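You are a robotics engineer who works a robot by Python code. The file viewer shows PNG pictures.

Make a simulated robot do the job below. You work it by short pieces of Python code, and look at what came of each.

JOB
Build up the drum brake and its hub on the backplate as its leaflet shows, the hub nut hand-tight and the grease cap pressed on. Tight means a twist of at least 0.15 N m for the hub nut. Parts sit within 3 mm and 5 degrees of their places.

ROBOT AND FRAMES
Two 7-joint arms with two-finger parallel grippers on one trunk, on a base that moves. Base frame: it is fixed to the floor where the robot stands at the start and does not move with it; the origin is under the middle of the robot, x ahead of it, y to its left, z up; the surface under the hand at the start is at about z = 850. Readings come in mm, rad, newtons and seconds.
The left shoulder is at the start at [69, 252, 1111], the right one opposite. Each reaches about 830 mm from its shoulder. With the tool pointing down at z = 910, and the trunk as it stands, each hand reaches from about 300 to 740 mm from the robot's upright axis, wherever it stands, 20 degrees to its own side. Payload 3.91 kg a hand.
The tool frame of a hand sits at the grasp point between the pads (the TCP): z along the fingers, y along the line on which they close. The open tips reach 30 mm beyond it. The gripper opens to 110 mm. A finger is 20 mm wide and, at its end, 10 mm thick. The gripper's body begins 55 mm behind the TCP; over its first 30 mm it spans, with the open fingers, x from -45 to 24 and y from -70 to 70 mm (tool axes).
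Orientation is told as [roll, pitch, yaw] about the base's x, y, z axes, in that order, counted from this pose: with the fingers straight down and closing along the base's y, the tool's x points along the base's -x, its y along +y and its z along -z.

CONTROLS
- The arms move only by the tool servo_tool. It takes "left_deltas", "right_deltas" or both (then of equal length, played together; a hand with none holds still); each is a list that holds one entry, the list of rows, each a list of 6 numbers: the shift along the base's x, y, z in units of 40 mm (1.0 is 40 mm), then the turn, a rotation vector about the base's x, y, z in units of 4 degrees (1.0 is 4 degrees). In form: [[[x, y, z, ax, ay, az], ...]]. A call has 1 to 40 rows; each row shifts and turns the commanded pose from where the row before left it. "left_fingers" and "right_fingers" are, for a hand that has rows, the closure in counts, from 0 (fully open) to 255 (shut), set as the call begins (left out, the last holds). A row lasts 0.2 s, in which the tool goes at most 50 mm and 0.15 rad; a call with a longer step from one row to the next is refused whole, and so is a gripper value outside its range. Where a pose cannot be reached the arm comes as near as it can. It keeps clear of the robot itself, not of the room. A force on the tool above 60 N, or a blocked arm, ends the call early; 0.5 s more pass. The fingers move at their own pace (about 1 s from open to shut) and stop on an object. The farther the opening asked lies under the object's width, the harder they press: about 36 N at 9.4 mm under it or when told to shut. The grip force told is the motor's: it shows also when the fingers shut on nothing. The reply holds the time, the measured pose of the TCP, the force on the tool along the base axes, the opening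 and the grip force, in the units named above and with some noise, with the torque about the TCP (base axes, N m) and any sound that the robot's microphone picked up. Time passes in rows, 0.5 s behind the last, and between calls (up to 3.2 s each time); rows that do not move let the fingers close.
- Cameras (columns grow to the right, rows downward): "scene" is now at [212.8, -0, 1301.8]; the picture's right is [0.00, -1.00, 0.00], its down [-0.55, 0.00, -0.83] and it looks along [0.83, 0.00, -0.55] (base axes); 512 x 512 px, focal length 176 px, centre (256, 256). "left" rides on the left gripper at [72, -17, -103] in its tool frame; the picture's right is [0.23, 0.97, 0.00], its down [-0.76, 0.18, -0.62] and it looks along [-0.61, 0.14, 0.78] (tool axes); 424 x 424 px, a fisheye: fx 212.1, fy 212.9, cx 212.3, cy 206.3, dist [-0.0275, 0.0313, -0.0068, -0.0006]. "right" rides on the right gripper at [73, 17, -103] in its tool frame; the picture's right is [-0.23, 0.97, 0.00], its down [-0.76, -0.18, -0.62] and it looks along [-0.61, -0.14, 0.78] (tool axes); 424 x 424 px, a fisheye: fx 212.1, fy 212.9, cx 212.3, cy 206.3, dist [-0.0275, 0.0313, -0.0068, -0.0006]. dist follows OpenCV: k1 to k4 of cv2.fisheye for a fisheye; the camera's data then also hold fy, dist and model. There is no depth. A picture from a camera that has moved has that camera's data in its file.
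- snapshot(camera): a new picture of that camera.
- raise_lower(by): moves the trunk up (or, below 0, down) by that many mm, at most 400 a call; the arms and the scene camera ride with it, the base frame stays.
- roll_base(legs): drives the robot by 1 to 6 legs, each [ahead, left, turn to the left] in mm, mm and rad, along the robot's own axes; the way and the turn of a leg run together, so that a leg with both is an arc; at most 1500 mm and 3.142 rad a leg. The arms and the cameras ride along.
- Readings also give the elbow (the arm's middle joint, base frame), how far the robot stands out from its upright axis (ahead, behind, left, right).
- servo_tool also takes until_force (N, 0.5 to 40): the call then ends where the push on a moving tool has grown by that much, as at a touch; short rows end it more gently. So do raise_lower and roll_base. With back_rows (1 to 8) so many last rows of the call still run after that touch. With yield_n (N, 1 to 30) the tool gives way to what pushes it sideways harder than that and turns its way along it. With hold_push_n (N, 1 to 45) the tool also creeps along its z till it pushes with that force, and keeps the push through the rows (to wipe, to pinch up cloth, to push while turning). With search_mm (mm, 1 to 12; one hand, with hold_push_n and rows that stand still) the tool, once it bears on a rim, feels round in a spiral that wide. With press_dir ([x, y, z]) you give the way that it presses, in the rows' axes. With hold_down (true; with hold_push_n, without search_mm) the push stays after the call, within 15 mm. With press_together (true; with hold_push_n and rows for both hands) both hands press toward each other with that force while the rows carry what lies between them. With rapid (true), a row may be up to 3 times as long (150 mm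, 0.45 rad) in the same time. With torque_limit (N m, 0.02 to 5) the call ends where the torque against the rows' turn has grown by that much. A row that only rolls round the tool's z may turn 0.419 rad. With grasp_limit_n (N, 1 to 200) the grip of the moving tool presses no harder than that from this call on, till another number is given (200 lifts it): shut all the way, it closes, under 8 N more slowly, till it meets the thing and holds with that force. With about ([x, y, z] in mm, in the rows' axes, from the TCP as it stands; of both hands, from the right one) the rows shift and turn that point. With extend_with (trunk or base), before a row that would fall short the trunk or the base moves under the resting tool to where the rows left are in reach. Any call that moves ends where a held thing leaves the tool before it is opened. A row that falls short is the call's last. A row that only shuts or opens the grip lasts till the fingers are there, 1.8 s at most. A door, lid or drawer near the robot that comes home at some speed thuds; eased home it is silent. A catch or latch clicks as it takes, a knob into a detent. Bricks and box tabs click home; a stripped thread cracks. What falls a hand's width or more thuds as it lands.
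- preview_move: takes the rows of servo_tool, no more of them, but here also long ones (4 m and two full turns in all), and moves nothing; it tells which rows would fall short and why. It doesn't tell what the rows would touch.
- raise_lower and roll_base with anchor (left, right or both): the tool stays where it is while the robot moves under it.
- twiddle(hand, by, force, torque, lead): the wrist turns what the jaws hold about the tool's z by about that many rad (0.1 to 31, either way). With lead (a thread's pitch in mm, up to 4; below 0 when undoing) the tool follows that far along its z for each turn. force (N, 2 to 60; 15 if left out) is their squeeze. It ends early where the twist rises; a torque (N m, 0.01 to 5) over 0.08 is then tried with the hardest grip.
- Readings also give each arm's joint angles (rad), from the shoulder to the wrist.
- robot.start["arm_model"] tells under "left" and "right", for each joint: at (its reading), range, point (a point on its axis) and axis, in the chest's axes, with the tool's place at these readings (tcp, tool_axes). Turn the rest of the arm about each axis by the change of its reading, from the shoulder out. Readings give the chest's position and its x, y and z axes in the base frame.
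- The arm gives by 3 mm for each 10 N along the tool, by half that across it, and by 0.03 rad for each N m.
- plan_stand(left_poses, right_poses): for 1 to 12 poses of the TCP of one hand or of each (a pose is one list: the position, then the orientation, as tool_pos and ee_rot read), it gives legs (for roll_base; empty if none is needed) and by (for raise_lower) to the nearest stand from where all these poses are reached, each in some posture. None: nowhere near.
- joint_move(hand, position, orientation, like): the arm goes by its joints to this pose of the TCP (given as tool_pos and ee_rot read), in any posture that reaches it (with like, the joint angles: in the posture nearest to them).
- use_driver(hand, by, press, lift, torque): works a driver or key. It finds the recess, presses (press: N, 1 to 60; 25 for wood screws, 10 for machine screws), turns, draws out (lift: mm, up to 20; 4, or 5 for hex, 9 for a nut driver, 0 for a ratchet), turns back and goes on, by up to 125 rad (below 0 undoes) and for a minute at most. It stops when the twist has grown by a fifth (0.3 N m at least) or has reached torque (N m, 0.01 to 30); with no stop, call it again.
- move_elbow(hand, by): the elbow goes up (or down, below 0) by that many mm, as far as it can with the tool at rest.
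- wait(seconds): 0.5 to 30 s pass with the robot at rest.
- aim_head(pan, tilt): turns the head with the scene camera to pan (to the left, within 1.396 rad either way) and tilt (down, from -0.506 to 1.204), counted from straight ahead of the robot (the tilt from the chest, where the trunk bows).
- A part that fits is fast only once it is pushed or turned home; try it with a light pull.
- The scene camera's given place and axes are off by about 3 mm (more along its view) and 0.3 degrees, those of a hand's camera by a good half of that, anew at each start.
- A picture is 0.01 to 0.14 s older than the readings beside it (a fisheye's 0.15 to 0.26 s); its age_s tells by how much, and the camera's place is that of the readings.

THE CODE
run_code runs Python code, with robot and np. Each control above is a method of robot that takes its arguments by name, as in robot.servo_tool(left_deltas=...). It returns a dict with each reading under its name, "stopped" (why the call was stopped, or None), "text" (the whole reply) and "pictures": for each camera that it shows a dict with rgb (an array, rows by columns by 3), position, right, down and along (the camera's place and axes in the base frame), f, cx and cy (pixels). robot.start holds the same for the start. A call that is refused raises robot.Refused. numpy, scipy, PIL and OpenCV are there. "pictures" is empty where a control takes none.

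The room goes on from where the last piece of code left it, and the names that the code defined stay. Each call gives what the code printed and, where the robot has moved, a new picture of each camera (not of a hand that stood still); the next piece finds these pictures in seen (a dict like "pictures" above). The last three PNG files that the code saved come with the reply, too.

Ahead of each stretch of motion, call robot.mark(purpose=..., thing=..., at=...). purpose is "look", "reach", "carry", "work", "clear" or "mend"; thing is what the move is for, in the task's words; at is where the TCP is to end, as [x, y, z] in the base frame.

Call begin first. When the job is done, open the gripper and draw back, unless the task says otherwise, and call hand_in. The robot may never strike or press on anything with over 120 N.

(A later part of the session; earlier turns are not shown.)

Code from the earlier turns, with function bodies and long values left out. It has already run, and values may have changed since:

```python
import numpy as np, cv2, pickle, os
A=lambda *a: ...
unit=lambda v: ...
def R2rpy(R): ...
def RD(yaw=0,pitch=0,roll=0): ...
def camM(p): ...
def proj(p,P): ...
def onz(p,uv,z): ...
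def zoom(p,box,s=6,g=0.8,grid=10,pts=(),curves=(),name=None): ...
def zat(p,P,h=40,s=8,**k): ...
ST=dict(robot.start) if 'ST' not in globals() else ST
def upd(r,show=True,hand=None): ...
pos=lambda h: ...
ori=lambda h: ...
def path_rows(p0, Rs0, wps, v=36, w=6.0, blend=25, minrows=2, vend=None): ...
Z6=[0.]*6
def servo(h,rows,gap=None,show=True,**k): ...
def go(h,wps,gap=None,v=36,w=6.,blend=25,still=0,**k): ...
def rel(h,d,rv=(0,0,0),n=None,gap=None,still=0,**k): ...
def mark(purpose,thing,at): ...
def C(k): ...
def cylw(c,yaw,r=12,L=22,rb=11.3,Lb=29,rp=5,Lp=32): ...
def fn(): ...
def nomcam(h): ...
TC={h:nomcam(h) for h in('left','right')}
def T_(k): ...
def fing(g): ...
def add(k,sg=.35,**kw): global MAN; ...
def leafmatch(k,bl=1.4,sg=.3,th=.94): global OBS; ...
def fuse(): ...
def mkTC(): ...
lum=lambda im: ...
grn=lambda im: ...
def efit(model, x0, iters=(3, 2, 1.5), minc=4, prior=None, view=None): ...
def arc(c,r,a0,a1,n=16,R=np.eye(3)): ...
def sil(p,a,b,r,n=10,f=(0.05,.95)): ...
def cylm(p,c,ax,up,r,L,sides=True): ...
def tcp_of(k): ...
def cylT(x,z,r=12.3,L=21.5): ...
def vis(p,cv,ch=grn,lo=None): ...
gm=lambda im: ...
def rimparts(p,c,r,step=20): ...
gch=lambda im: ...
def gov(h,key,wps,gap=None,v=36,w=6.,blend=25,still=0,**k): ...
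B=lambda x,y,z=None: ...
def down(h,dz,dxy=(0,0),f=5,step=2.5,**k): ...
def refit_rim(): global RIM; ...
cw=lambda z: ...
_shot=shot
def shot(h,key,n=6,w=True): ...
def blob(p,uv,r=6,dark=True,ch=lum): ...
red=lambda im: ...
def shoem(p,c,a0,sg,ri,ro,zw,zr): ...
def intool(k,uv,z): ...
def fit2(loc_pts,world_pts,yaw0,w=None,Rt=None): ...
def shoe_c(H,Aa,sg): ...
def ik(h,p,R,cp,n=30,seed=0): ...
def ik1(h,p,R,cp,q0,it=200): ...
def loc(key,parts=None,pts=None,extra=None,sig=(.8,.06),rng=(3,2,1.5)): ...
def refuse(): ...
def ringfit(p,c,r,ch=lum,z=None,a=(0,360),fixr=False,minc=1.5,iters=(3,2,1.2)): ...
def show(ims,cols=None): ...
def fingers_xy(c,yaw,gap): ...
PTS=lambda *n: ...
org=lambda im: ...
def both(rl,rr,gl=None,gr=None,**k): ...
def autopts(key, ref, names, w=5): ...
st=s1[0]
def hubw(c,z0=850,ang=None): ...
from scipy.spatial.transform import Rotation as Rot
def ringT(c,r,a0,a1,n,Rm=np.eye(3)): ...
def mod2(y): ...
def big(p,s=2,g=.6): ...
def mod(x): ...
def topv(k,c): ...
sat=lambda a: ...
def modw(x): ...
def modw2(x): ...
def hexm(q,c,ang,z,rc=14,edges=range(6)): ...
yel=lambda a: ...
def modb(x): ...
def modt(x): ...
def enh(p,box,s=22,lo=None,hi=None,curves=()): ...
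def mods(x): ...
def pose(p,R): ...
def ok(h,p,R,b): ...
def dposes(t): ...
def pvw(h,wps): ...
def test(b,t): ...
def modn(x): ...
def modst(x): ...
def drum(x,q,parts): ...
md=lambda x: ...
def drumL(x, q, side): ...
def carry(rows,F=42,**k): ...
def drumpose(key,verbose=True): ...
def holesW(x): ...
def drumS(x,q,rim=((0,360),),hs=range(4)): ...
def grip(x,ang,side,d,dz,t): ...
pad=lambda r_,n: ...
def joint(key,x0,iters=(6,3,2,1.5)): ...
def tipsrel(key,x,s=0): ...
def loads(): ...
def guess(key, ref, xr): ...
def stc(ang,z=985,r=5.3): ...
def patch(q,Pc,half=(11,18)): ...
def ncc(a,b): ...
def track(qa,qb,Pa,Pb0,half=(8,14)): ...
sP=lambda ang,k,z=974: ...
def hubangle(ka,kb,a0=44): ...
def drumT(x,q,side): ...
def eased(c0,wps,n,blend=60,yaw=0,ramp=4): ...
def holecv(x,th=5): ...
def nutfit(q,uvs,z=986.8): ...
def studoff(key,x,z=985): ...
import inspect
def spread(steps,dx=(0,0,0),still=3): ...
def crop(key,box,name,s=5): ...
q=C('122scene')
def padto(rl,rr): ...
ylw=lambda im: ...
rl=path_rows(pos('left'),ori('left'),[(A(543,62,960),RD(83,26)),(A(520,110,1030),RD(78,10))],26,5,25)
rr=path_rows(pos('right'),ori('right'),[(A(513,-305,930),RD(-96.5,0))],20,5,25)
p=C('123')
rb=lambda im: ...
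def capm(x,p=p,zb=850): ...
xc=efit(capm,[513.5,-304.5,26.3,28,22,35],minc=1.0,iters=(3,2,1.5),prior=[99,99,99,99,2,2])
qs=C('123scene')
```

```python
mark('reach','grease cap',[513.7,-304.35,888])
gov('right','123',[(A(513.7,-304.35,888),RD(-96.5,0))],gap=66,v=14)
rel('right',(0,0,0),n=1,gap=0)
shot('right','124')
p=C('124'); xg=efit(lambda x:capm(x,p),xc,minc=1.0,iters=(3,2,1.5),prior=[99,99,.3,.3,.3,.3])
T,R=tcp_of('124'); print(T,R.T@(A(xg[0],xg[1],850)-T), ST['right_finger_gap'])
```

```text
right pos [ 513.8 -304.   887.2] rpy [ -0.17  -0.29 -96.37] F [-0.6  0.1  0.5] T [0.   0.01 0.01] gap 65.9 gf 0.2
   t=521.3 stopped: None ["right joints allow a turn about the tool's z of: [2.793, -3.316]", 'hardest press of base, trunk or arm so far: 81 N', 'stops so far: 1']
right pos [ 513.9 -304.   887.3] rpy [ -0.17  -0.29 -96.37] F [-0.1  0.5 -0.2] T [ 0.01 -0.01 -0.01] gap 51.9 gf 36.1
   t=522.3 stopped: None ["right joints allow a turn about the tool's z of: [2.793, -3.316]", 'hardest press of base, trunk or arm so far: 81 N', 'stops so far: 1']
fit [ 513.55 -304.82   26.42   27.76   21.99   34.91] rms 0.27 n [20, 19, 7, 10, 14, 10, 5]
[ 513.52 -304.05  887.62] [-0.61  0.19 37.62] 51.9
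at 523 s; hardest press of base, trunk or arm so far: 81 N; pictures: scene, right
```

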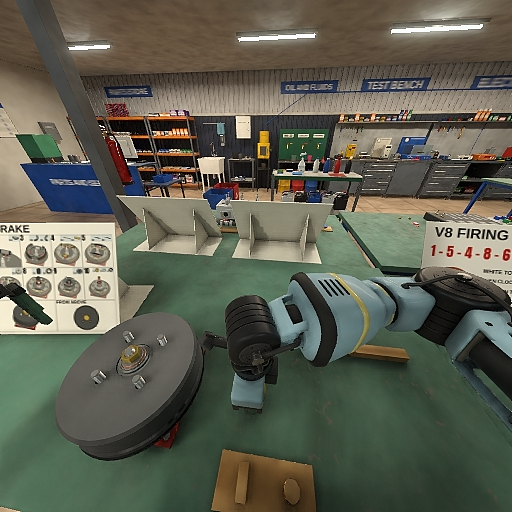

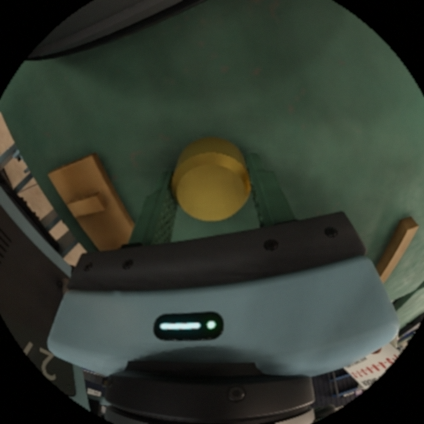

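```python
mark('carry','grease cap',[528,-90,1050])
gov('right','124',[(A(516,-296,1025),RD(-96.5,0)),(A(528,-210,1050),RD(-96.5,0))],v=36,blend=40)
print(ST['right_elbow'],ST['left_elbow'])
if ST['stopped'] is None and pos('right')[2]>1044 and ST['right_finger_gap']>50:
    upd(robot.roll_base(legs=[[0,120,0]]))
shot('right','125'); shot('scene','125scene',w=False)
print(ST['robot x, y, heading'],ST['right_elbow'],ST['left_elbow'])
```

```text
right pos [ 528.3 -210.5 1051.4] rpy [ -0.06   0.4  -96.43] F [-0.1  0.3 -1.2] T [-0.02 -0.01 -0.01] gap 51.9 gf 36.3
   t=525.1 stopped: None ["right joints allow a turn about the tool's z of: [2.967, -3.316]", 'hardest press of base, trunk or arm so far: 81 N', 'stops so far: 1']
[545.6, -515.3, 1182.0] [262.5, 273.0, 1125.9]
left pos [ 518.4  229.4 1032.7] rpy [-0.23  9.8  77.81] F [ 0.2  0.  -0.1] T [ 0.02 -0.02 -0.01] gap 110.0 gf 0.1
right pos [ 527.8  -91.8 1050.9] rpy [ -0.06   0.4  -96.43] F [ 0.4 -0.2 -0.8] T [0.01 0.   0.02] gap 51.9 gf 36.1
   t=526.9 stopped: None ['hardest press of base, trunk or arm so far: 81 N', 'stops so far: 1']
[156.3, -191.7, 0.007] [544.5, -392.5, 1179.6] [262.9, 394.3, 1126.5]
at 527 s; hardest press of base, trunk or arm so far: 81 N; pictures: scene, right, left
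```

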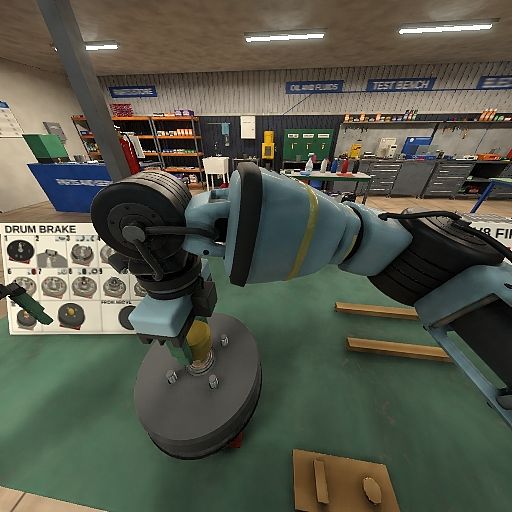

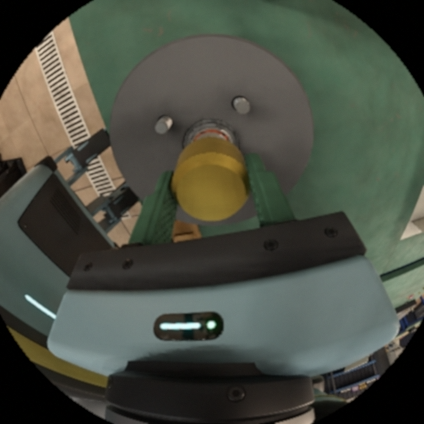

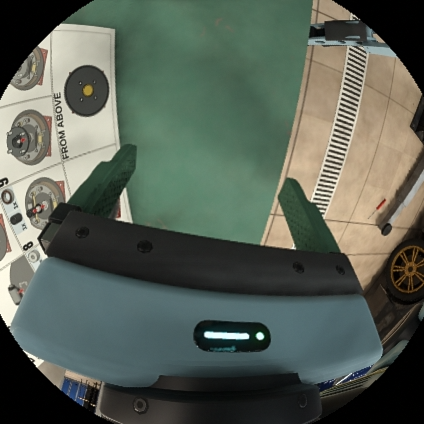

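```python
p=C('125'); T,R=tcp_of('125'); print(T)
def hubm(x,p=p):
    c=lambda z:A(x[0],x[1],z+x[2]); v=p['position']-c(0); a0=np.degrees(np.arctan2(v[1],v[0]))
    o=[(p,arc(c(961.5),x[4],a0-105,a0+105,60),gm,0)]
    for k in (0,1):
        a=np.radians(x[3]+90*k); o.append((p,arc(c(985)+50*A(np.cos(a),np.sin(a),0),5.2,0,360,16),lum,0))
    o.append((p,arc(c(965.5),27.3,a0-70,a0+70,30),lum,0))
    return o
xh=efit(hubm,[528.4,-90.1,0,39,107.5],minc=1.0,iters=(3,2,1.5),prior=[99,99,99,99,1])
im1=zat(p,A(528,-80,975),h=50,s=10,curves=[m[1] for m in hubm(xh)]+[arc(A(xh[0],xh[1],970+xh[2]),23.5,0,180,30)])
im2=zat(p,A(528,-80,975),h=50,s=10)
show([im1,im2])
print('cap bottom',T+R@A(-0.6,0.2,37.6))
```

```text
[ 527.25  -90.02 1051.31]
fit [527.97 -88.19   3.98  40.23 104.66] rms 0.52 n [53, 8, 12, 29]
cap bottom [ 527.35  -90.36 1013.7 ]
at 527 s; hardest press of base, trunk or arm so far: 81 N; pictures: v167.png
```

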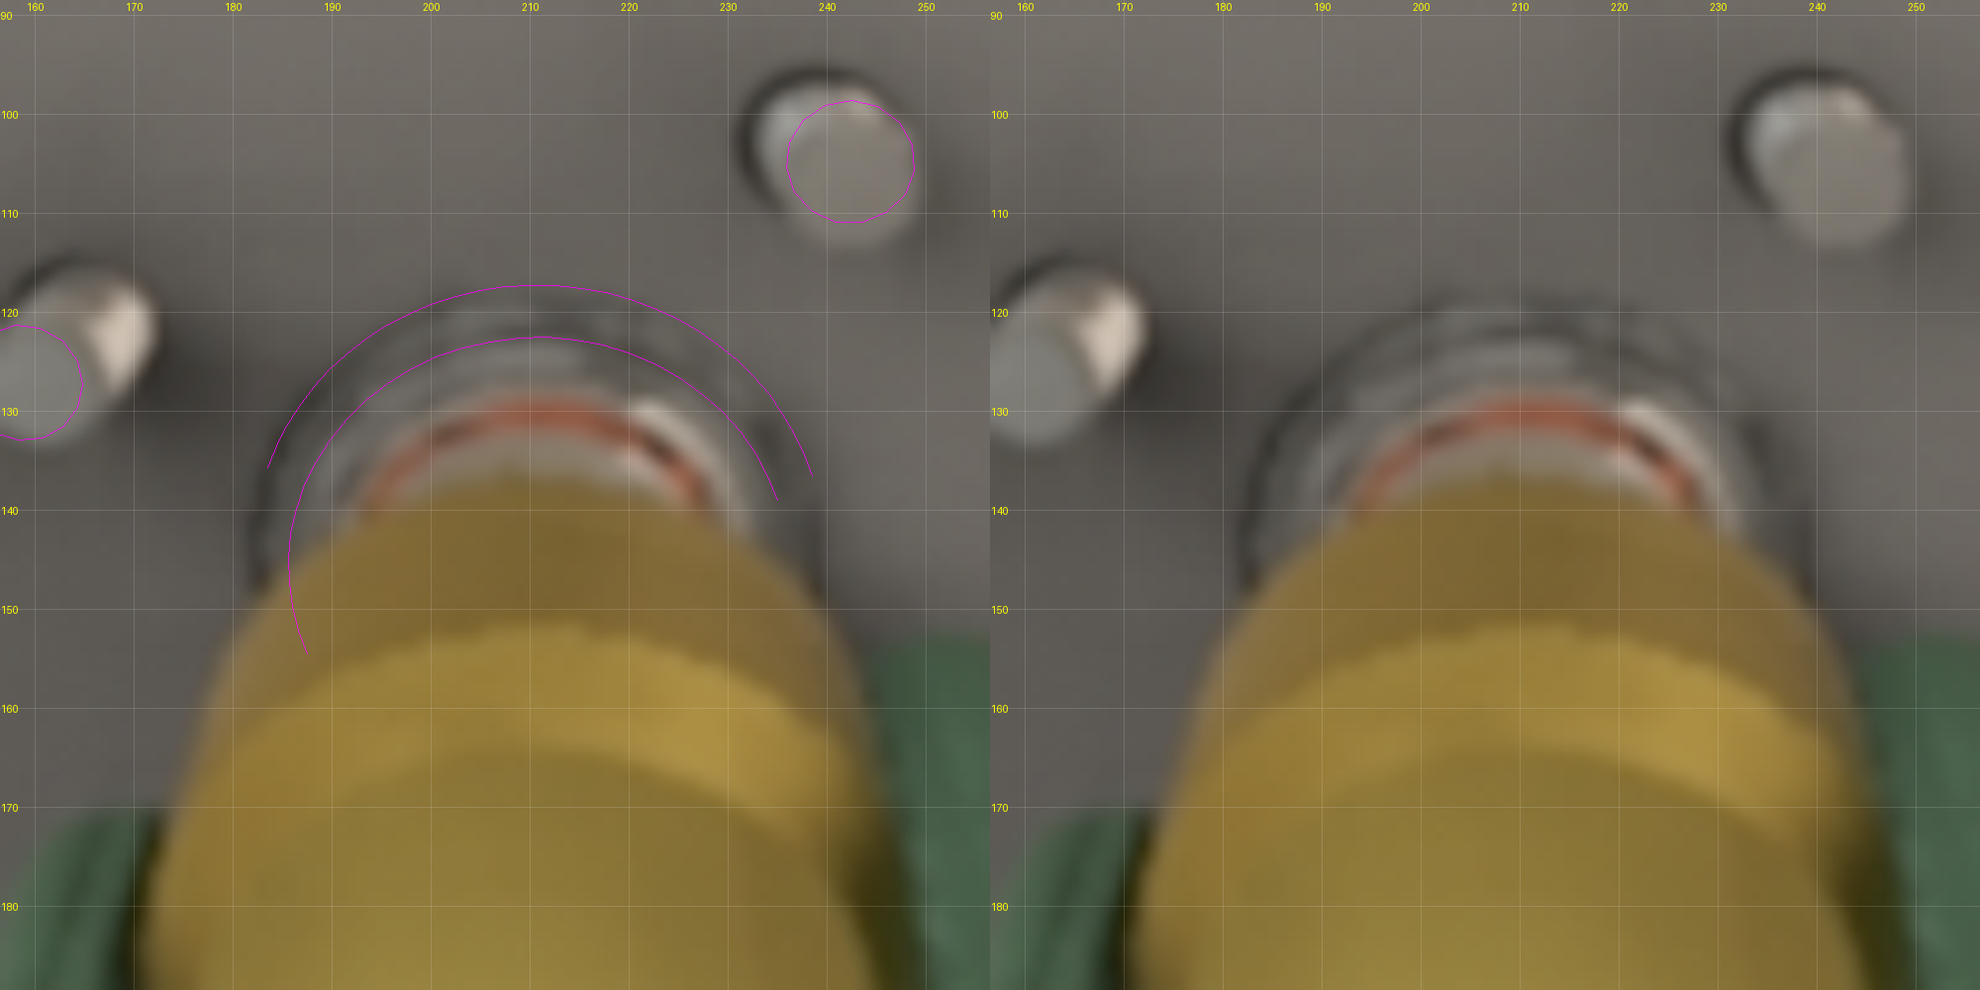

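```python
s0,s1=onz(p,(242.5,106.7),985),onz(p,(160.6,127.0),985); print(s0,s1,np.linalg.norm(s0-s1))
m=(s0+s1)/2; d=unit(s0-s1); nrm=A(d[1],-d[0],0); print('centre from studs',m+nrm*35.36,np.degrees(np.arctan2(d[1],d[0]))+45)
for uv in ((182.6,143),(186.5,130.5),(199,121),(211,118.3),(238.4,140)): P=onz(p,uv,965.5); print(P,np.hypot(P[0]-528,P[1]+90))
def hubm2(x,p=p,span=70):
    c=lambda z:A(x[0],x[1],z); v=p['position']-c(0); a0=np.degrees(np.arctan2(v[1],v[0]))
    return [(p,arc(c(961.5),x[2],a0-105,a0+105,60),gm,0)]
y=efit(hubm2,[528.4,-90.1,107.5],minc=1.0,iters=(3,2,1.5))
# ridge fit of the red bearing ring and the dark bore line
import scipy.ndimage as ndi, scipy.optimize as so
img=np.asarray(p['rgb'],float)
def samp(ch,P): uv=proj(p,P); return ndi.map_coordinates(ch,[uv[:,1],uv[:,0]],order=3,mode='nearest')
red=img[...,0]-img[...,1]; L_=img.mean(2)
r1=so.minimize(lambda x:-samp(red,arc(A(x[0],x[1],971.3),x[2],30,140,60)).mean(),[528,-90,17.5],method='Nelder-Mead',options=dict(initial_simplex=A(528,-90,17.5)+np.r_[np.zeros((1,3)),np.eye(3)*.5])); print('red',r1.x)
f2=lambda x:(samp(L_,arc(A(x[0],x[1],965.5),x[2],-5,175,90))-.5*samp(L_,arc(A(x[0],x[1],965.5),x[2]+1.6,-5,175,90))-.5*samp(L_,arc(A(x[0],x[1],965.5),x[2]-1.6,-5,175,90))).mean()
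r2=so.minimize(f2,[528,-90,27.3],method='Nelder-Mead',options=dict(initial_simplex=A(528,-90,27.3)+np.r_[np.zeros((1,3)),np.eye(3)*.5])); print('bore',r2.x)
```

```text
[566.03 -58.27 985.  ] [495.83 -51.19 985.  ] 70.55813961802056
centre from studs [527.38 -89.91 985.  ] 39.24330534895901
[502.44 -78.14 965.5 ] 28.172031695881014
[510.92 -67.63 965.5 ] 28.146483258437566
[525.33 -63.03 965.5 ] 27.10084586333226
[536.59 -64.35 965.5 ] 27.04753715277281
[554.16 -93.31 965.5 ] 26.36610937865795
fit [527.41 -89.8  106.92] rms 0.17 n [53]
red [527.65 -87.23  14.64]
bore [527.08 -89.97  27.45]
at 527 s; hardest press of base, trunk or arm so far: 81 N; pictures: none, as the robot has not moved
```

```python
mark('carry','grease cap',[527.3,-89.4,1013])
Rt=RD(-96.5,0); tgt=A(527.3,-89.9,975.5)-Rt@A(-0.6,0.2,37.6)
gov('right','125',[(tgt,Rt)],v=10)
shot('right','126'); p=C('126'); T,R=tcp_of('126')
y=efit(lambda x:hubm2(x,p),[527.4,-89.8,106.9],minc=1.0,iters=(3,2,1.5),prior=[99,99,.2])
print('cap bottom',T+R@A(-0.6,0.2,37.6),np.degrees(R2rpy(R)) if abs(R2rpy(R)[2])<7 else R2rpy(R))
st=[A(527.35,-89.9,985)+50*A(np.cos(a),np.sin(a),0) for a in np.radians([39.24,129.24])]
show([zat(p,A(527,-70,975),h=70,s=8,curves=[arc(s_,5.2,0,360,24) for s_ in st]+[arc(T+R@A(-0.6,0.2,37.6),26.4,20,160,30)])])
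```

```text
Traceback (most recent call last):
  File "code228", line 3, in <module>
    gov('right','125',[(tgt,Rt)],v=10)
    ~~~^^^^^^^^^^^^^^^^^^^^^^^^^^^^^^^
  File "code28", line 22, in gov
    T,R=tcp_of(key); return servo(h,path_rows(T,R,wps,v,w,blend)+[Z6]*still,gap,**k)
        ~~~~~~^^^^^
  File "code26", line 3, in tcp_of
    p=C(k); t=TC[p['cam']]; R=camM(p).T@camM(t); return p['position']-R@t['position'],R
IndexError: only integers, slices (`:`), ellipsis (`...`), numpy.newaxis (`None`) and integer or boolean arrays are valid indices
at 527 s; hardest press of base, trunk or arm so far: 81 N; pictures: none, as the robot has not moved
```

```python
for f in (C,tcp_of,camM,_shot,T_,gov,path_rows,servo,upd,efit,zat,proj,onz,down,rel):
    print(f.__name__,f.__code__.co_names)
print(type(P),type(TC))
```

```text
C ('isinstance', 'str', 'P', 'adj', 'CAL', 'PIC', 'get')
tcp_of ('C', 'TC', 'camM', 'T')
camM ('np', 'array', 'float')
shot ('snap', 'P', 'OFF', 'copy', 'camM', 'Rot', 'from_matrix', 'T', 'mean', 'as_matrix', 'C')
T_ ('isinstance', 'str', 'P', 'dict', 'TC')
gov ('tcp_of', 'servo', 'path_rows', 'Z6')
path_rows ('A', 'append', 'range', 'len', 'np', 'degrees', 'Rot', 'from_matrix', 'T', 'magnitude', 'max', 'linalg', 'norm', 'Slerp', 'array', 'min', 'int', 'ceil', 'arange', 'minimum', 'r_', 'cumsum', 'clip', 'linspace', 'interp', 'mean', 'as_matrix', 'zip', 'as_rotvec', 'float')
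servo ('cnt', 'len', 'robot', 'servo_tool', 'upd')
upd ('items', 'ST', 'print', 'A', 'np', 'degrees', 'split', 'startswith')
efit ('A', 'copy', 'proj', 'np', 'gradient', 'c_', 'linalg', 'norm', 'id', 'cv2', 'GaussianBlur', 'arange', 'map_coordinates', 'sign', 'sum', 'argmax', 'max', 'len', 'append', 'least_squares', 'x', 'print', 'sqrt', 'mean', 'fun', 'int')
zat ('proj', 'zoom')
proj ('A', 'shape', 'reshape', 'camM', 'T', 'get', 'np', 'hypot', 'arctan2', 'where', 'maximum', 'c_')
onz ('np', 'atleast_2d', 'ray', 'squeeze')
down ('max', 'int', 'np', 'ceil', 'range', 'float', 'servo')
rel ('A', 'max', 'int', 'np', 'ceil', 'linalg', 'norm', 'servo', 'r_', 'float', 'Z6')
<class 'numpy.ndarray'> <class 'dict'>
at 527 s; hardest press of base, trunk or arm so far: 81 N; pictures: none, as the robot has not moved
```

```python
Told,Rold=T.copy(),R.copy()
P={}
shot('right','125',w=False); T,R=tcp_of('125'); print(T,Told)
assert np.linalg.norm(T-Told)<1.5
mark('carry','grease cap',[527.3,-89.4,1013])
Rt=RD(-96.5,0); tgt=A(527.3,-89.9,975.5)-Rt@A(-0.6,0.2,37.6)+(T-Told)
gov('right','125',[(tgt,Rt)],v=10)
shot('right','126'); p=C('126'); T,R=tcp_of('126')
y=efit(lambda x:hubm2(x,p),[527.4,-89.8,106.9],minc=1.0,iters=(3,2,1.5),prior=[99,99,.2])
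print('cap bottom',T+R@A(-0.6,0.2,37.6),R[:,2])
st_=[A(527.35,-89.9,985)+50*A(np.cos(a),np.sin(a),0) for a in np.radians([39.24,129.24])]
show([zat(p,A(527,-70,975),h=70,s=8,curves=[arc(s_,5.2,0,360,24) for s_ in st_]+[arc(T+R@A(-0.6,0.2,37.6),26.4,20,160,30)])])
```

```text
[ 527.25  -90.02 1051.31] [ 527.25  -90.02 1051.31]
right pos [ 528.6  -89.2 1012.9] rpy [ -0.06  -0.11 -96.31] F [ 0.2  0.6 -0.7] T [ 0.   -0.03  0.02] gap 51.9 gf 36.1
   t=528.8 stopped: None ["right joints allow a turn about the tool's z of: [2.793, -3.142]", 'hardest press of base, trunk or arm so far: 81 N', 'stops so far: 1']
fit [527.86 -89.88 106.95] rms 0.19 n [49]
cap bottom [527.87 -89.95 975.28] [-0. -0. -1.]
at 529 s; hardest press of base, trunk or arm so far: 81 N; pictures: scene, right, v168.png
```

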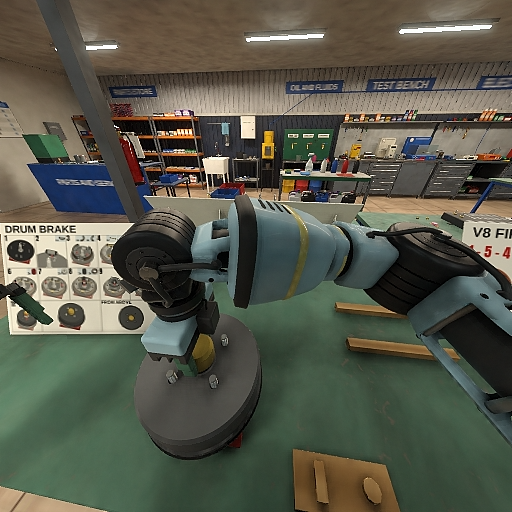

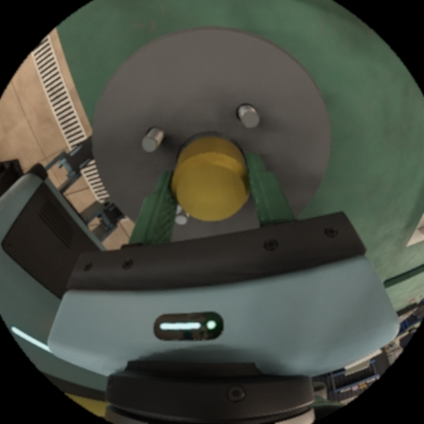

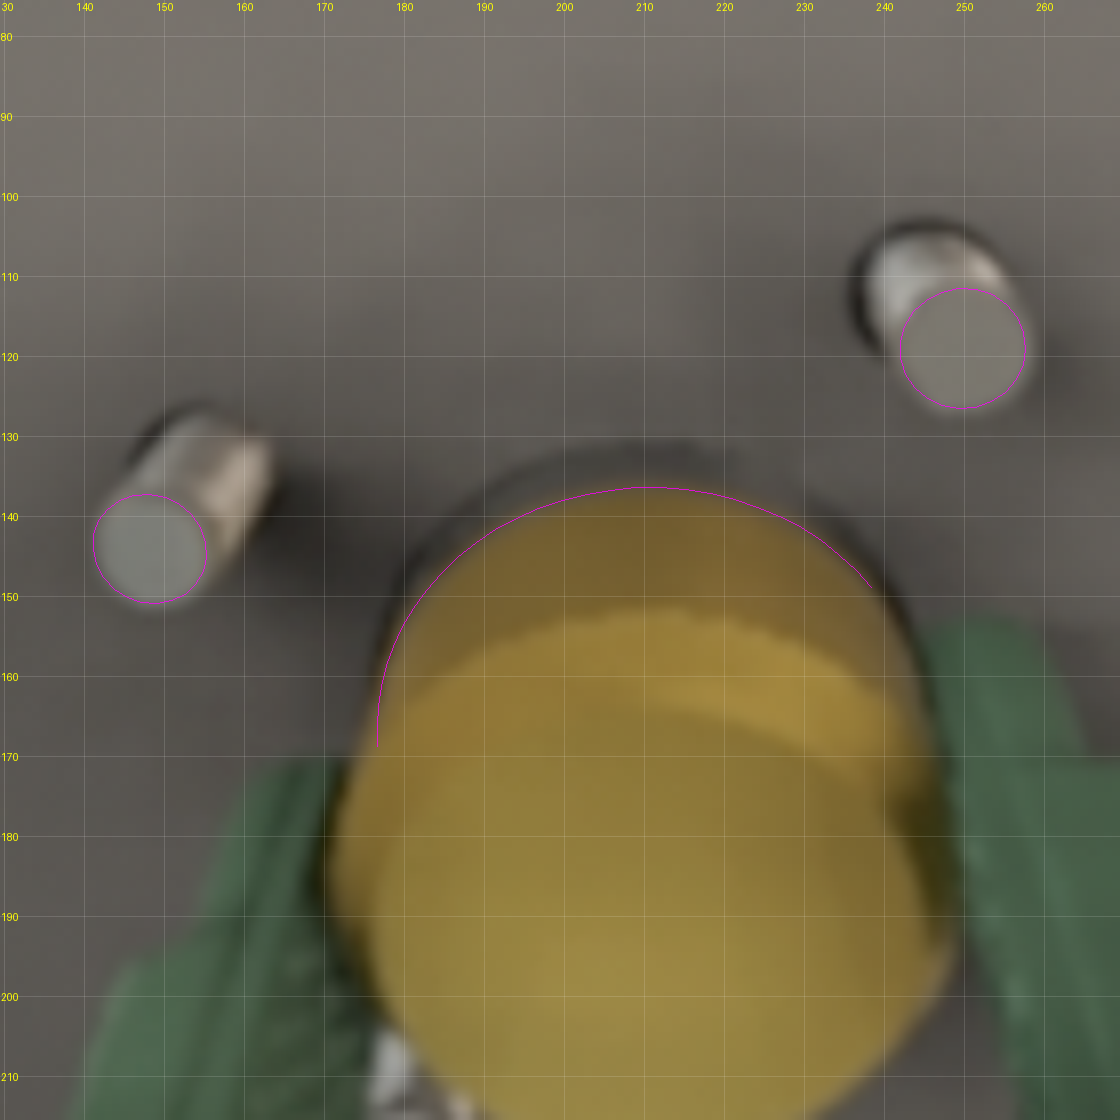

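```python
mark('work','grease cap',[527.8,-89.4,1003])
r=down('right',14,f=8,step=1.5)
print(r['text'])
shot('right','127'); p=C('127'); T,R=tcp_of('127'); print('cap bottom',T+R@A(-0.6,0.2,37.6),ST['right_mean force'])
```

```text
right pos [ 528.5  -89.6 1003.5] rpy [ -0.06  -0.11 -96.31] F [-0.3  0.   0.8] T [-0.02  0.    0.01] gap 51.9 gf 35.7
   t=532.1 stopped: stopped in row 10 (right hand): the force on the tool changed by as much as was asked; the commanded pose now lies on the row's line, as far along as the tool got ["right joints allow a turn about the tool's z of: [2.793, -3.142]", 'hardest press of base, trunk or arm so far: 81 N', 'stops so far: 1', "stopped in row 10 (right hand): the force on the tool changed by as much as was asked; the commanded pose now lies on the row's line, as far along as the tool got"]
clock: 532.1
left_tool_pos: [519.1, 229.4, 1031.6]
left_ee_rot: [-0.003, 0.174, 1.358]
left_contact_force: [0.8, -0.3, -0.3]
left_wrist_torque: [0.02, 0.02, 0.0]
left_finger_gap: 110.0
left_gripper_force: 0.1
left_joint angles: [2.253, 1.529, -1.408, 2.068, -1.229, 1.799, -1.175]
left_elbow: [262.9, 394.3, 1126.5]
right_tool_pos: [528.5, -89.6, 1003.5]
right_ee_rot: [-0.001, -0.002, -1.681]
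right_contact_force: [-0.3, 0.0, 0.8]
right_wrist_torque: [-0.02, 0.0, 0.01]
right_finger_gap: 51.9
right_gripper_force: 35.7
right_joint angles: [2.183, -0.051, -1.436, 1.674, -1.445, 1.688, 0.283]
right_elbow: [549.6, -392.3, 1152.2]
right joints allow a turn about the tool's z of: [2.793, -3.142]
trunk travel left (down, up): [-377.0, 137.0]
robot x, y, heading: [156.3, -191.6, 0.007]
stands out: [459.0, 299.0, 649.0, 310.0]
chest position: [204.7, -191.9, 1122.3]
chest axes: [[0.8762, 0.0027, -0.4819], [-0.0031, 1.0, 0.0], [0.4819, 0.0015, 0.8762]]
head pan, tilt: [0.0, 0.585]
hardest press of base, trunk or arm so far: 81 N
stops so far: 1
stopped in row 10 (right hand): the force on the tool changed by as much as was asked; the commanded pose now lies on the row's line, as far along as the tool got
cap bottom [526.97 -90.61 965.  ] [-0.27, 0.58, 0.2]
at 533 s; hardest press of base, trunk or arm so far: 81 N; pictures: scene, right
```

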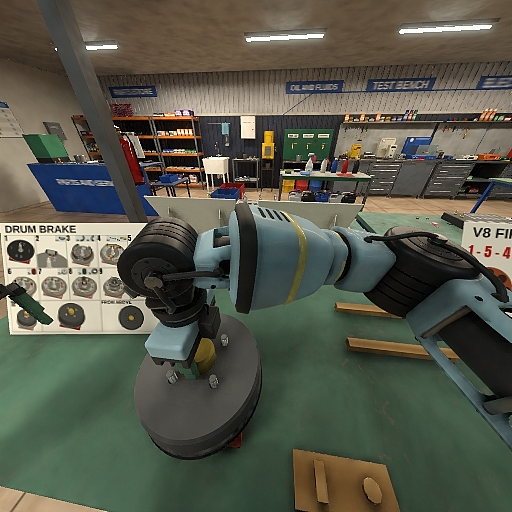

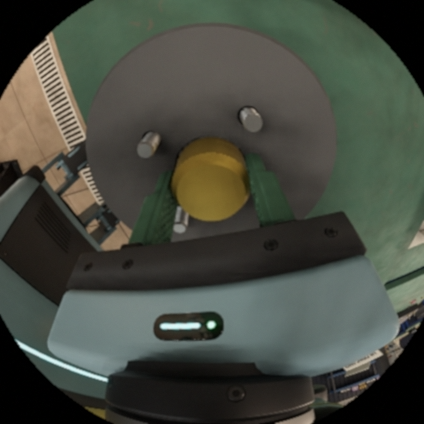

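```python
mark('work','grease cap',[528,-89.6,1002])
ST.pop('heard',None)
r=servo('right',[Z6]*10,hold_push_n=35)
print([l for l in r['text'].split('\n') if 'right' in l or 'heard' in l], ST.get('heard'))
shot('right','128',w=False); p=C('128'); T,R=tcp_of('128'); print('cap bottom',T+R@A(-0.6,0.2,37.6))
```

```text
right pos [ 527.4  -90.2 1000.7] rpy [  0.17   0.29 -96.31] F [ 1.  -1.8 33.5] T [-0.1   0.1   0.08] gap 51.9 gf 36.1
   t=534.8 stopped: None ["right joints allow a turn about the tool's z of: [2.967, -3.142]", 'heard: snap', 'hardest press of base, trunk or arm so far: 81 N', 'stops so far: 1']
['right_tool_pos: [527.4, -90.2, 1000.7]', 'right_ee_rot: [0.003, 0.005, -1.681]', 'right_contact_force: [1.0, -1.8, 33.5]', 'right_mean force: [1.27, -1.16, 28.7]', 'right_wrist_torque: [-0.1, 0.1, 0.08]', 'right_finger_gap: 51.9', 'right_gripper_force: 36.1', 'right_joint angles: [2.18, -0.047, -1.438, 1.677, -1.452, 1.684, 0.281]', 'right_elbow: [550.3, -394.6, 1149.3]', "right joints allow a turn about the tool's z of: [2.967, -3.142]", 'heard: snap'] snap
cap bottom [527.04 -90.48 963.16]
at 535 s; hardest press of base, trunk or arm so far: 81 N; pictures: scene
```

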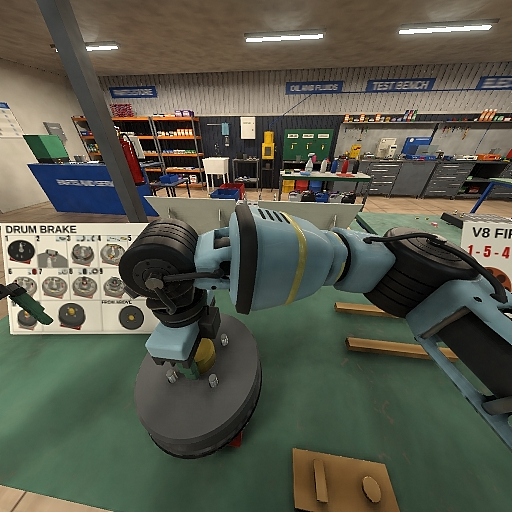

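```python
upd(robot.wait(seconds=0.5)); print(ST['right_mean force'])
Fz=ST['right_mean force'][2]
dz=max(Fz,0)*0.3+2.0
mark('work','grease cap',list(pos('right')+A(0,0,0.5)))
n=max(2,int(np.ceil(dz/3)))
r=servo('right',[[0,0,dz/40/n,0,0,0]]*n+[Z6]*3); print(dz,ST['right_mean force'])
```

```text
left pos [ 517.8  228.5 1032.2] rpy [-0.23  9.91 77.81] F [ 0.7 -0.6 -0.1] T [0.   0.01 0.  ] gap 110.0 gf 0.1
right pos [ 527.4  -90.2 1000.7] rpy [  0.17   0.29 -96.31] F [ 1.2 -1.3 33.4] T [-0.15  0.09  0.05] gap 51.9 gf 36.2
   t=535.3 stopped: None ['hardest press of base, trunk or arm so far: 81 N', 'stops so far: 1']
[1.13, -1.72, 33.34]
right pos [ 527.4  -89.9 1000.8] rpy [  0.11   0.17 -96.31] F [ 0.4 -0.3  6.1] T [ 0.07 -0.02  0.08] gap 51.9 gf 35.3
   t=537.0 stopped: None ["right joints allow a turn about the tool's z of: [2.967, -3.142]", 'hardest press of base, trunk or arm so far: 81 N', 'stops so far: 1']
12.002 [0.38, -0.05, 6.13]
at 537 s; hardest press of base, trunk or arm so far: 81 N; pictures: scene
```

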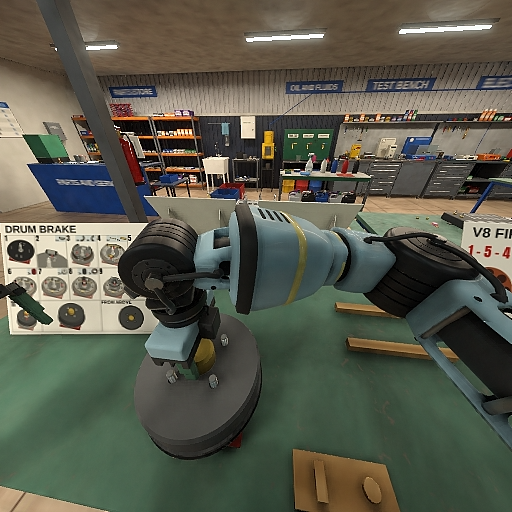

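```python
r=servo('right',[[0,0,2.3/40,0,0,0]]*2+[Z6]*3); print(ST['right_mean force'],[l for l in r['text'].split('\n') if 'heard' in l])
```

```text
right pos [ 527.5  -89.9 1000.8] rpy [  0.     0.17 -96.37] F [-0.6  0.1 -3. ] T [ 0.19 -0.06  0.01] gap 51.9 gf 35.5
   t=538.1 stopped: None ["right joints allow a turn about the tool's z of: [2.793, -3.142]", 'hardest press of base, trunk or arm so far: 81 N', 'stops so far: 1']
[-0.4, 0.06, -3.25] []
at 538 s; hardest press of base, trunk or arm so far: 81 N; pictures: scene
```

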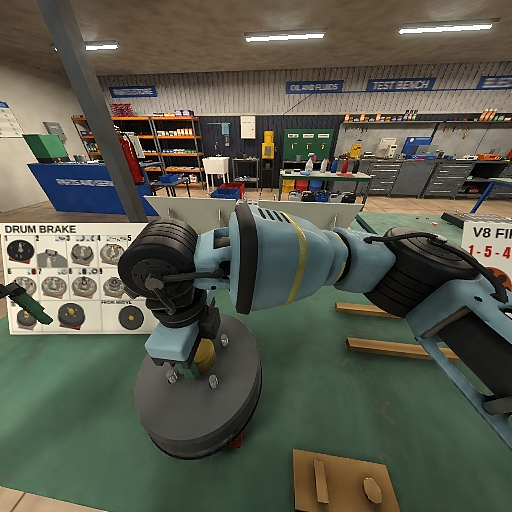

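```python
mark('clear','grease cap',[490,-290,1070])
rel('right',(0,0,0),n=1,gap=76)
go('right',[(A(527.4,-92,1062),RD(-96.5,0)),(A(490,-290,1070),RD(-90,0))],gap=90,v=34,blend=20)
shot('scene','130scene'); shot('right','130right',w=False); shot('left','130left',w=False)
qs=C('130scene')
show([zat(qs,A(528,-90,950),h=85,s=7)])
```

```text
right pos [ 528.2  -90.1 1002.1] rpy [  0.     0.17 -96.37] F [ 0.  -0.5  0. ] T [-0.03  0.03  0.02] gap 75.7 gf 0.0
   t=538.9 stopped: None ["right joints allow a turn about the tool's z of: [2.793, -3.142]", 'hardest press of base, trunk or arm so far: 81 N', 'stops so far: 1']
right pos [ 489.4 -289.3 1070.2] rpy [  0.23  -0.34 -90.24] F [ 0.6  0.2 -1.3] T [ 0.   -0.03  0.  ] gap 90.6 gf 0.0
   t=541.4 stopped: None ["right joints allow a turn about the tool's z of: [3.142, -3.142]", 'hardest press of base, trunk or arm so far: 81 N', 'stops so far: 1']
at 542 s; hardest press of base, trunk or arm so far: 81 N; pictures: scene, right, v169.png
```

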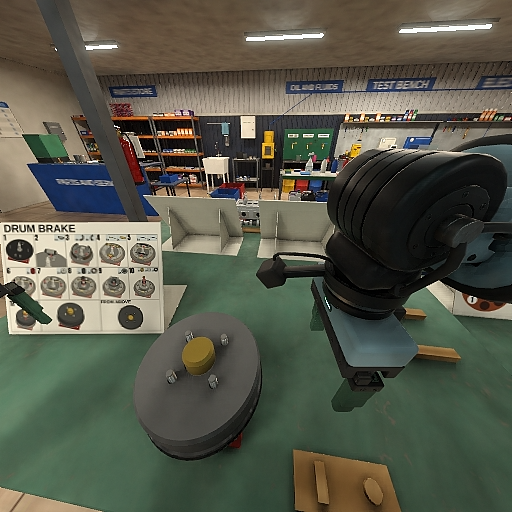

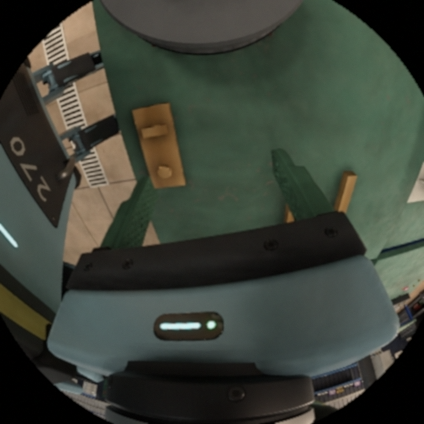

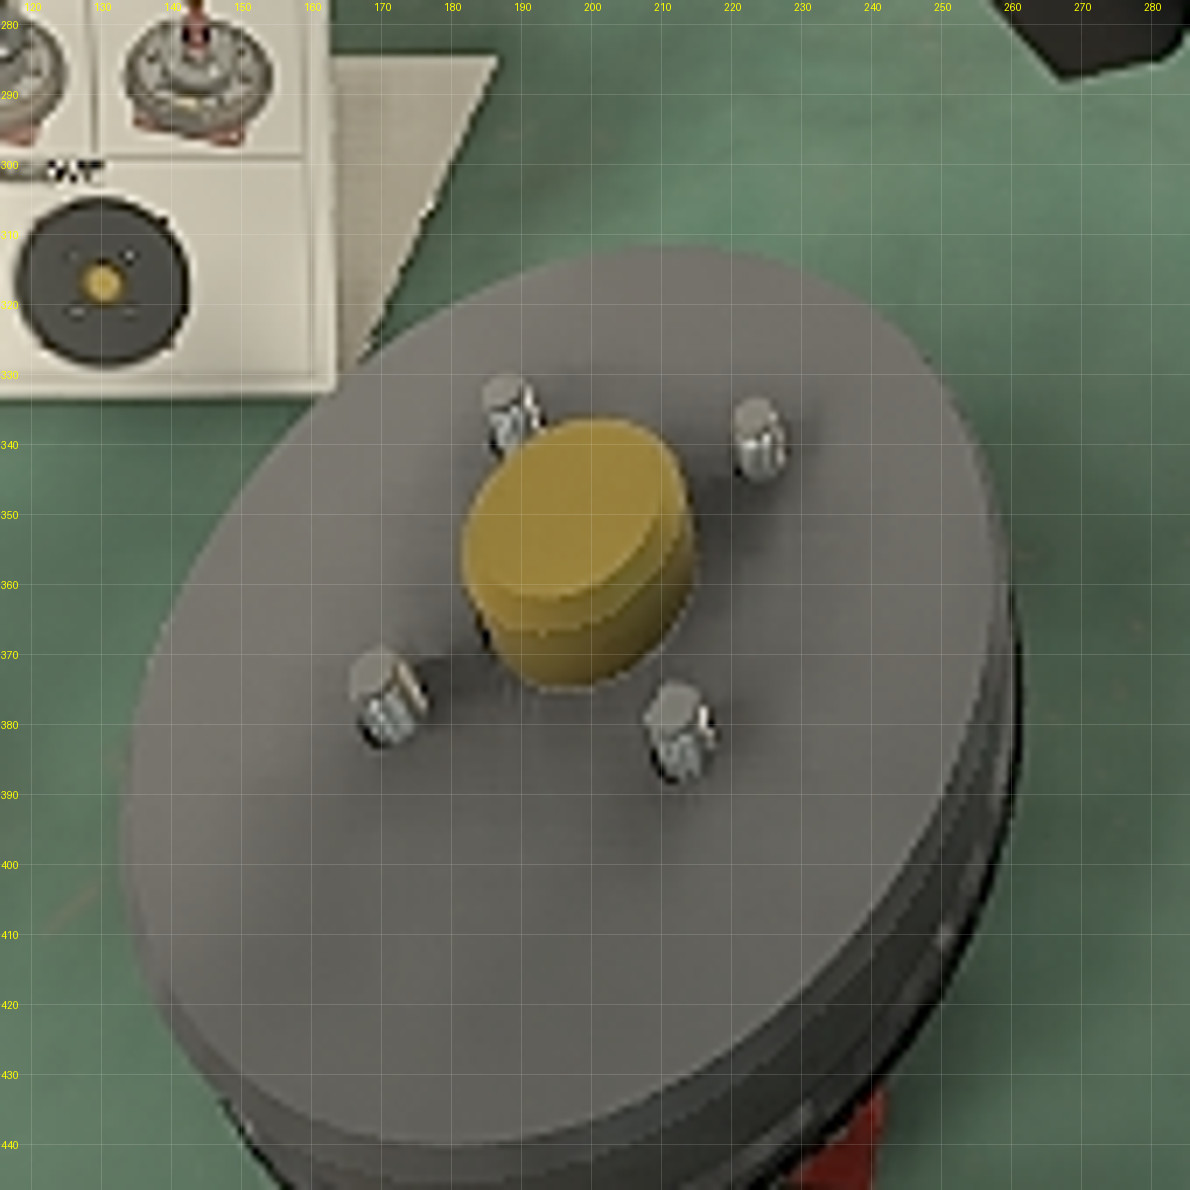

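```python
def dS(x):
    c=A(x[:3]); Rm=Rot.from_rotvec(np.radians([x[3],x[4],0])).as_matrix()
    o=[(qs,ringT(c,104,150,290,40,Rm),lum,0),(qs,ringT(c,104.2,-30,100,40,Rm),gm,0)]
    for k in range(4):
        a=np.radians(x[5]+90*k); o.append((qs,arc(c+Rm@A(50*np.cos(a),50*np.sin(a),19.5),5.2,0,360,12),lum,0))
    return o
xd=efit(dS,[527.6,-91,965.6,0,0,39.5],minc=1.2,iters=(2,1.5,1))
yb=lambda im: np.asarray(im,float)[...,0]-np.asarray(im,float)[...,2]
def cS(x):
    c=A(x[:3]); Rm=Rot.from_rotvec(np.radians([x[3],x[4],0])).as_matrix(); v=qs['position']-c; a0=np.degrees(np.arctan2(v[1],v[0]))
    return [(qs,ringT(c,22,a0+120,a0+240,20,Rm),yb,0),(qs,ringT(c,22,a0-60,a0+60,20,Rm),lum,0),(qs,ringT(c-Rm@A(0,0,7.2),26.4,a0-55,a0+55,20,Rm),lum,0),(qs,ringT(c-Rm@A(0,0,7.2),26.4,a0+75,a0+105,8,Rm),yb,0),(qs,ringT(c-Rm@A(0,0,7.2),26.4,a0-105,a0-75,8,Rm),yb,0)]
xk=efit(cS,[527.6,-91,998.5,0,0],minc=1.2,iters=(2,1.5,1))
print('cap - drum',xk[:3]-xd[:3])
show([zat(qs,A(528,-90,950),h=85,s=6,curves=[m_[1] for m_ in dS(xd)+cS(xk)]),zoom(qs,(0,215,170,340),s=7)])
```

```text
fit [527.36 -90.6  965.61   0.01   0.33  39.  ] rms 0.25 n [39, 37, 11, 11, 12, 12]
fit [527.93 -90.61 998.22   0.19   0.27] rms 0.17 n [20, 20, 20, 8, 8]
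cap - drum [ 0.57 -0.01 32.61]
at 542 s; hardest press of base, trunk or arm so far: 81 N; pictures: v170.png
```

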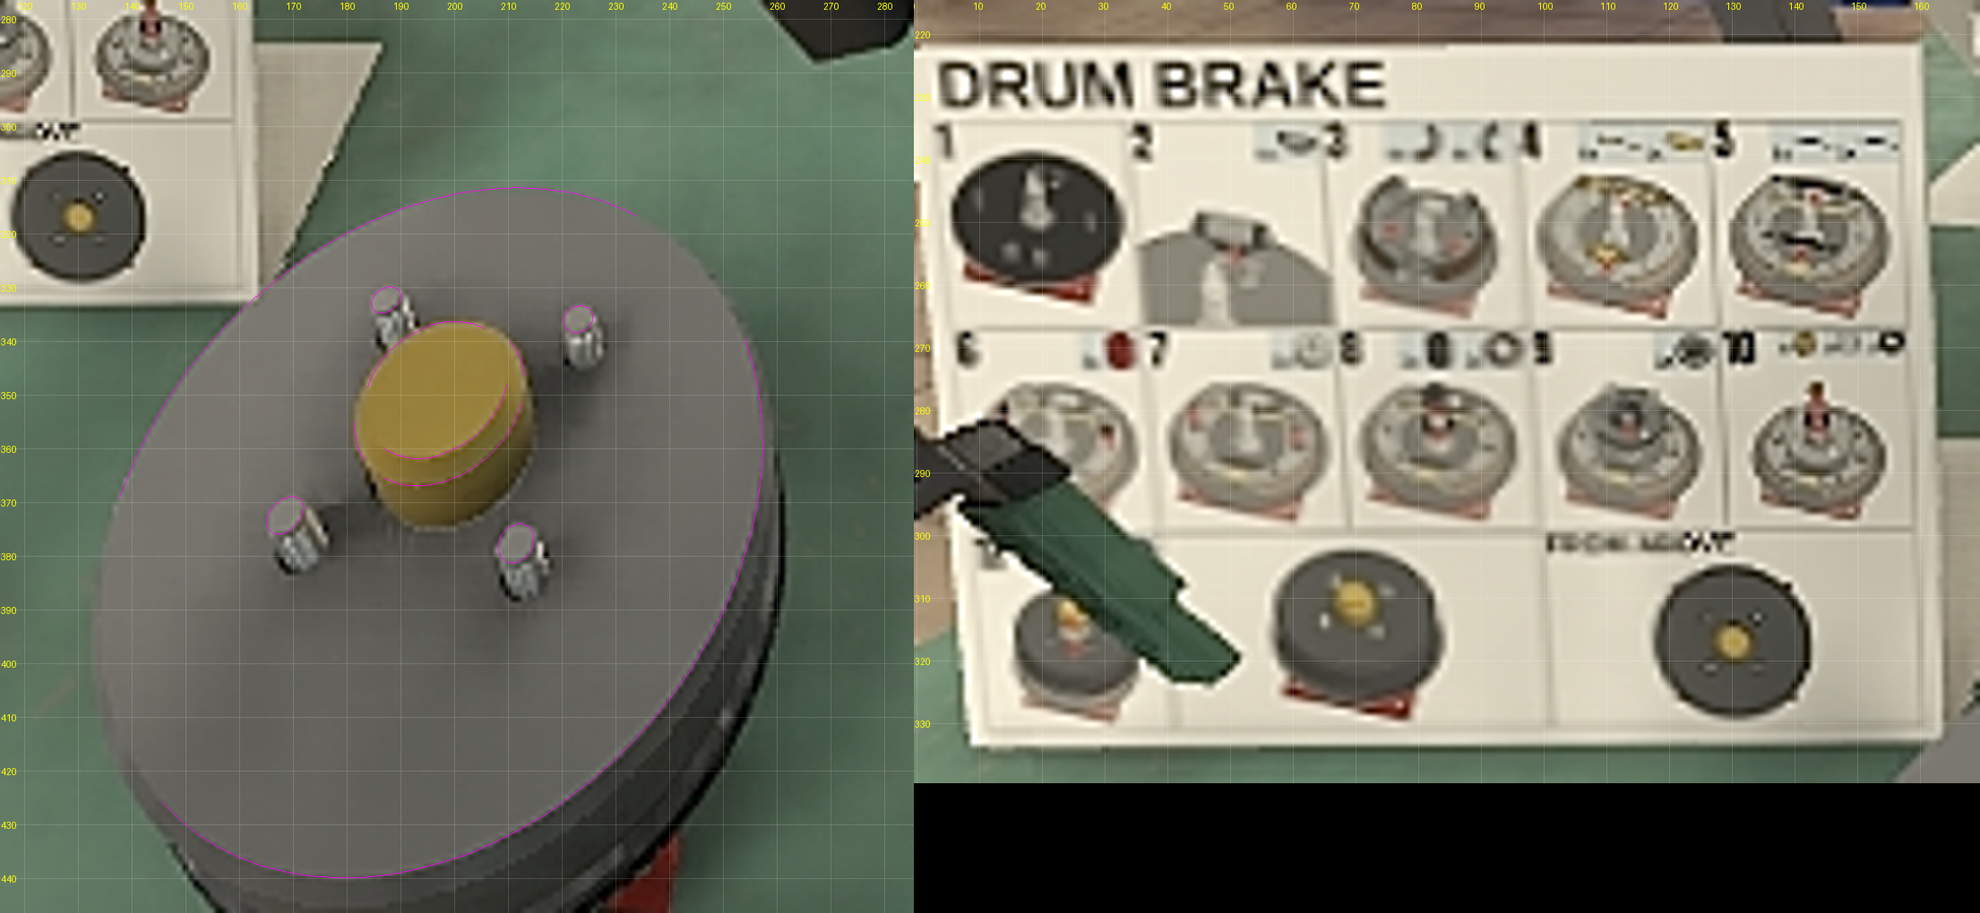

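Request:
hand_in()

```text
Handed in.
```

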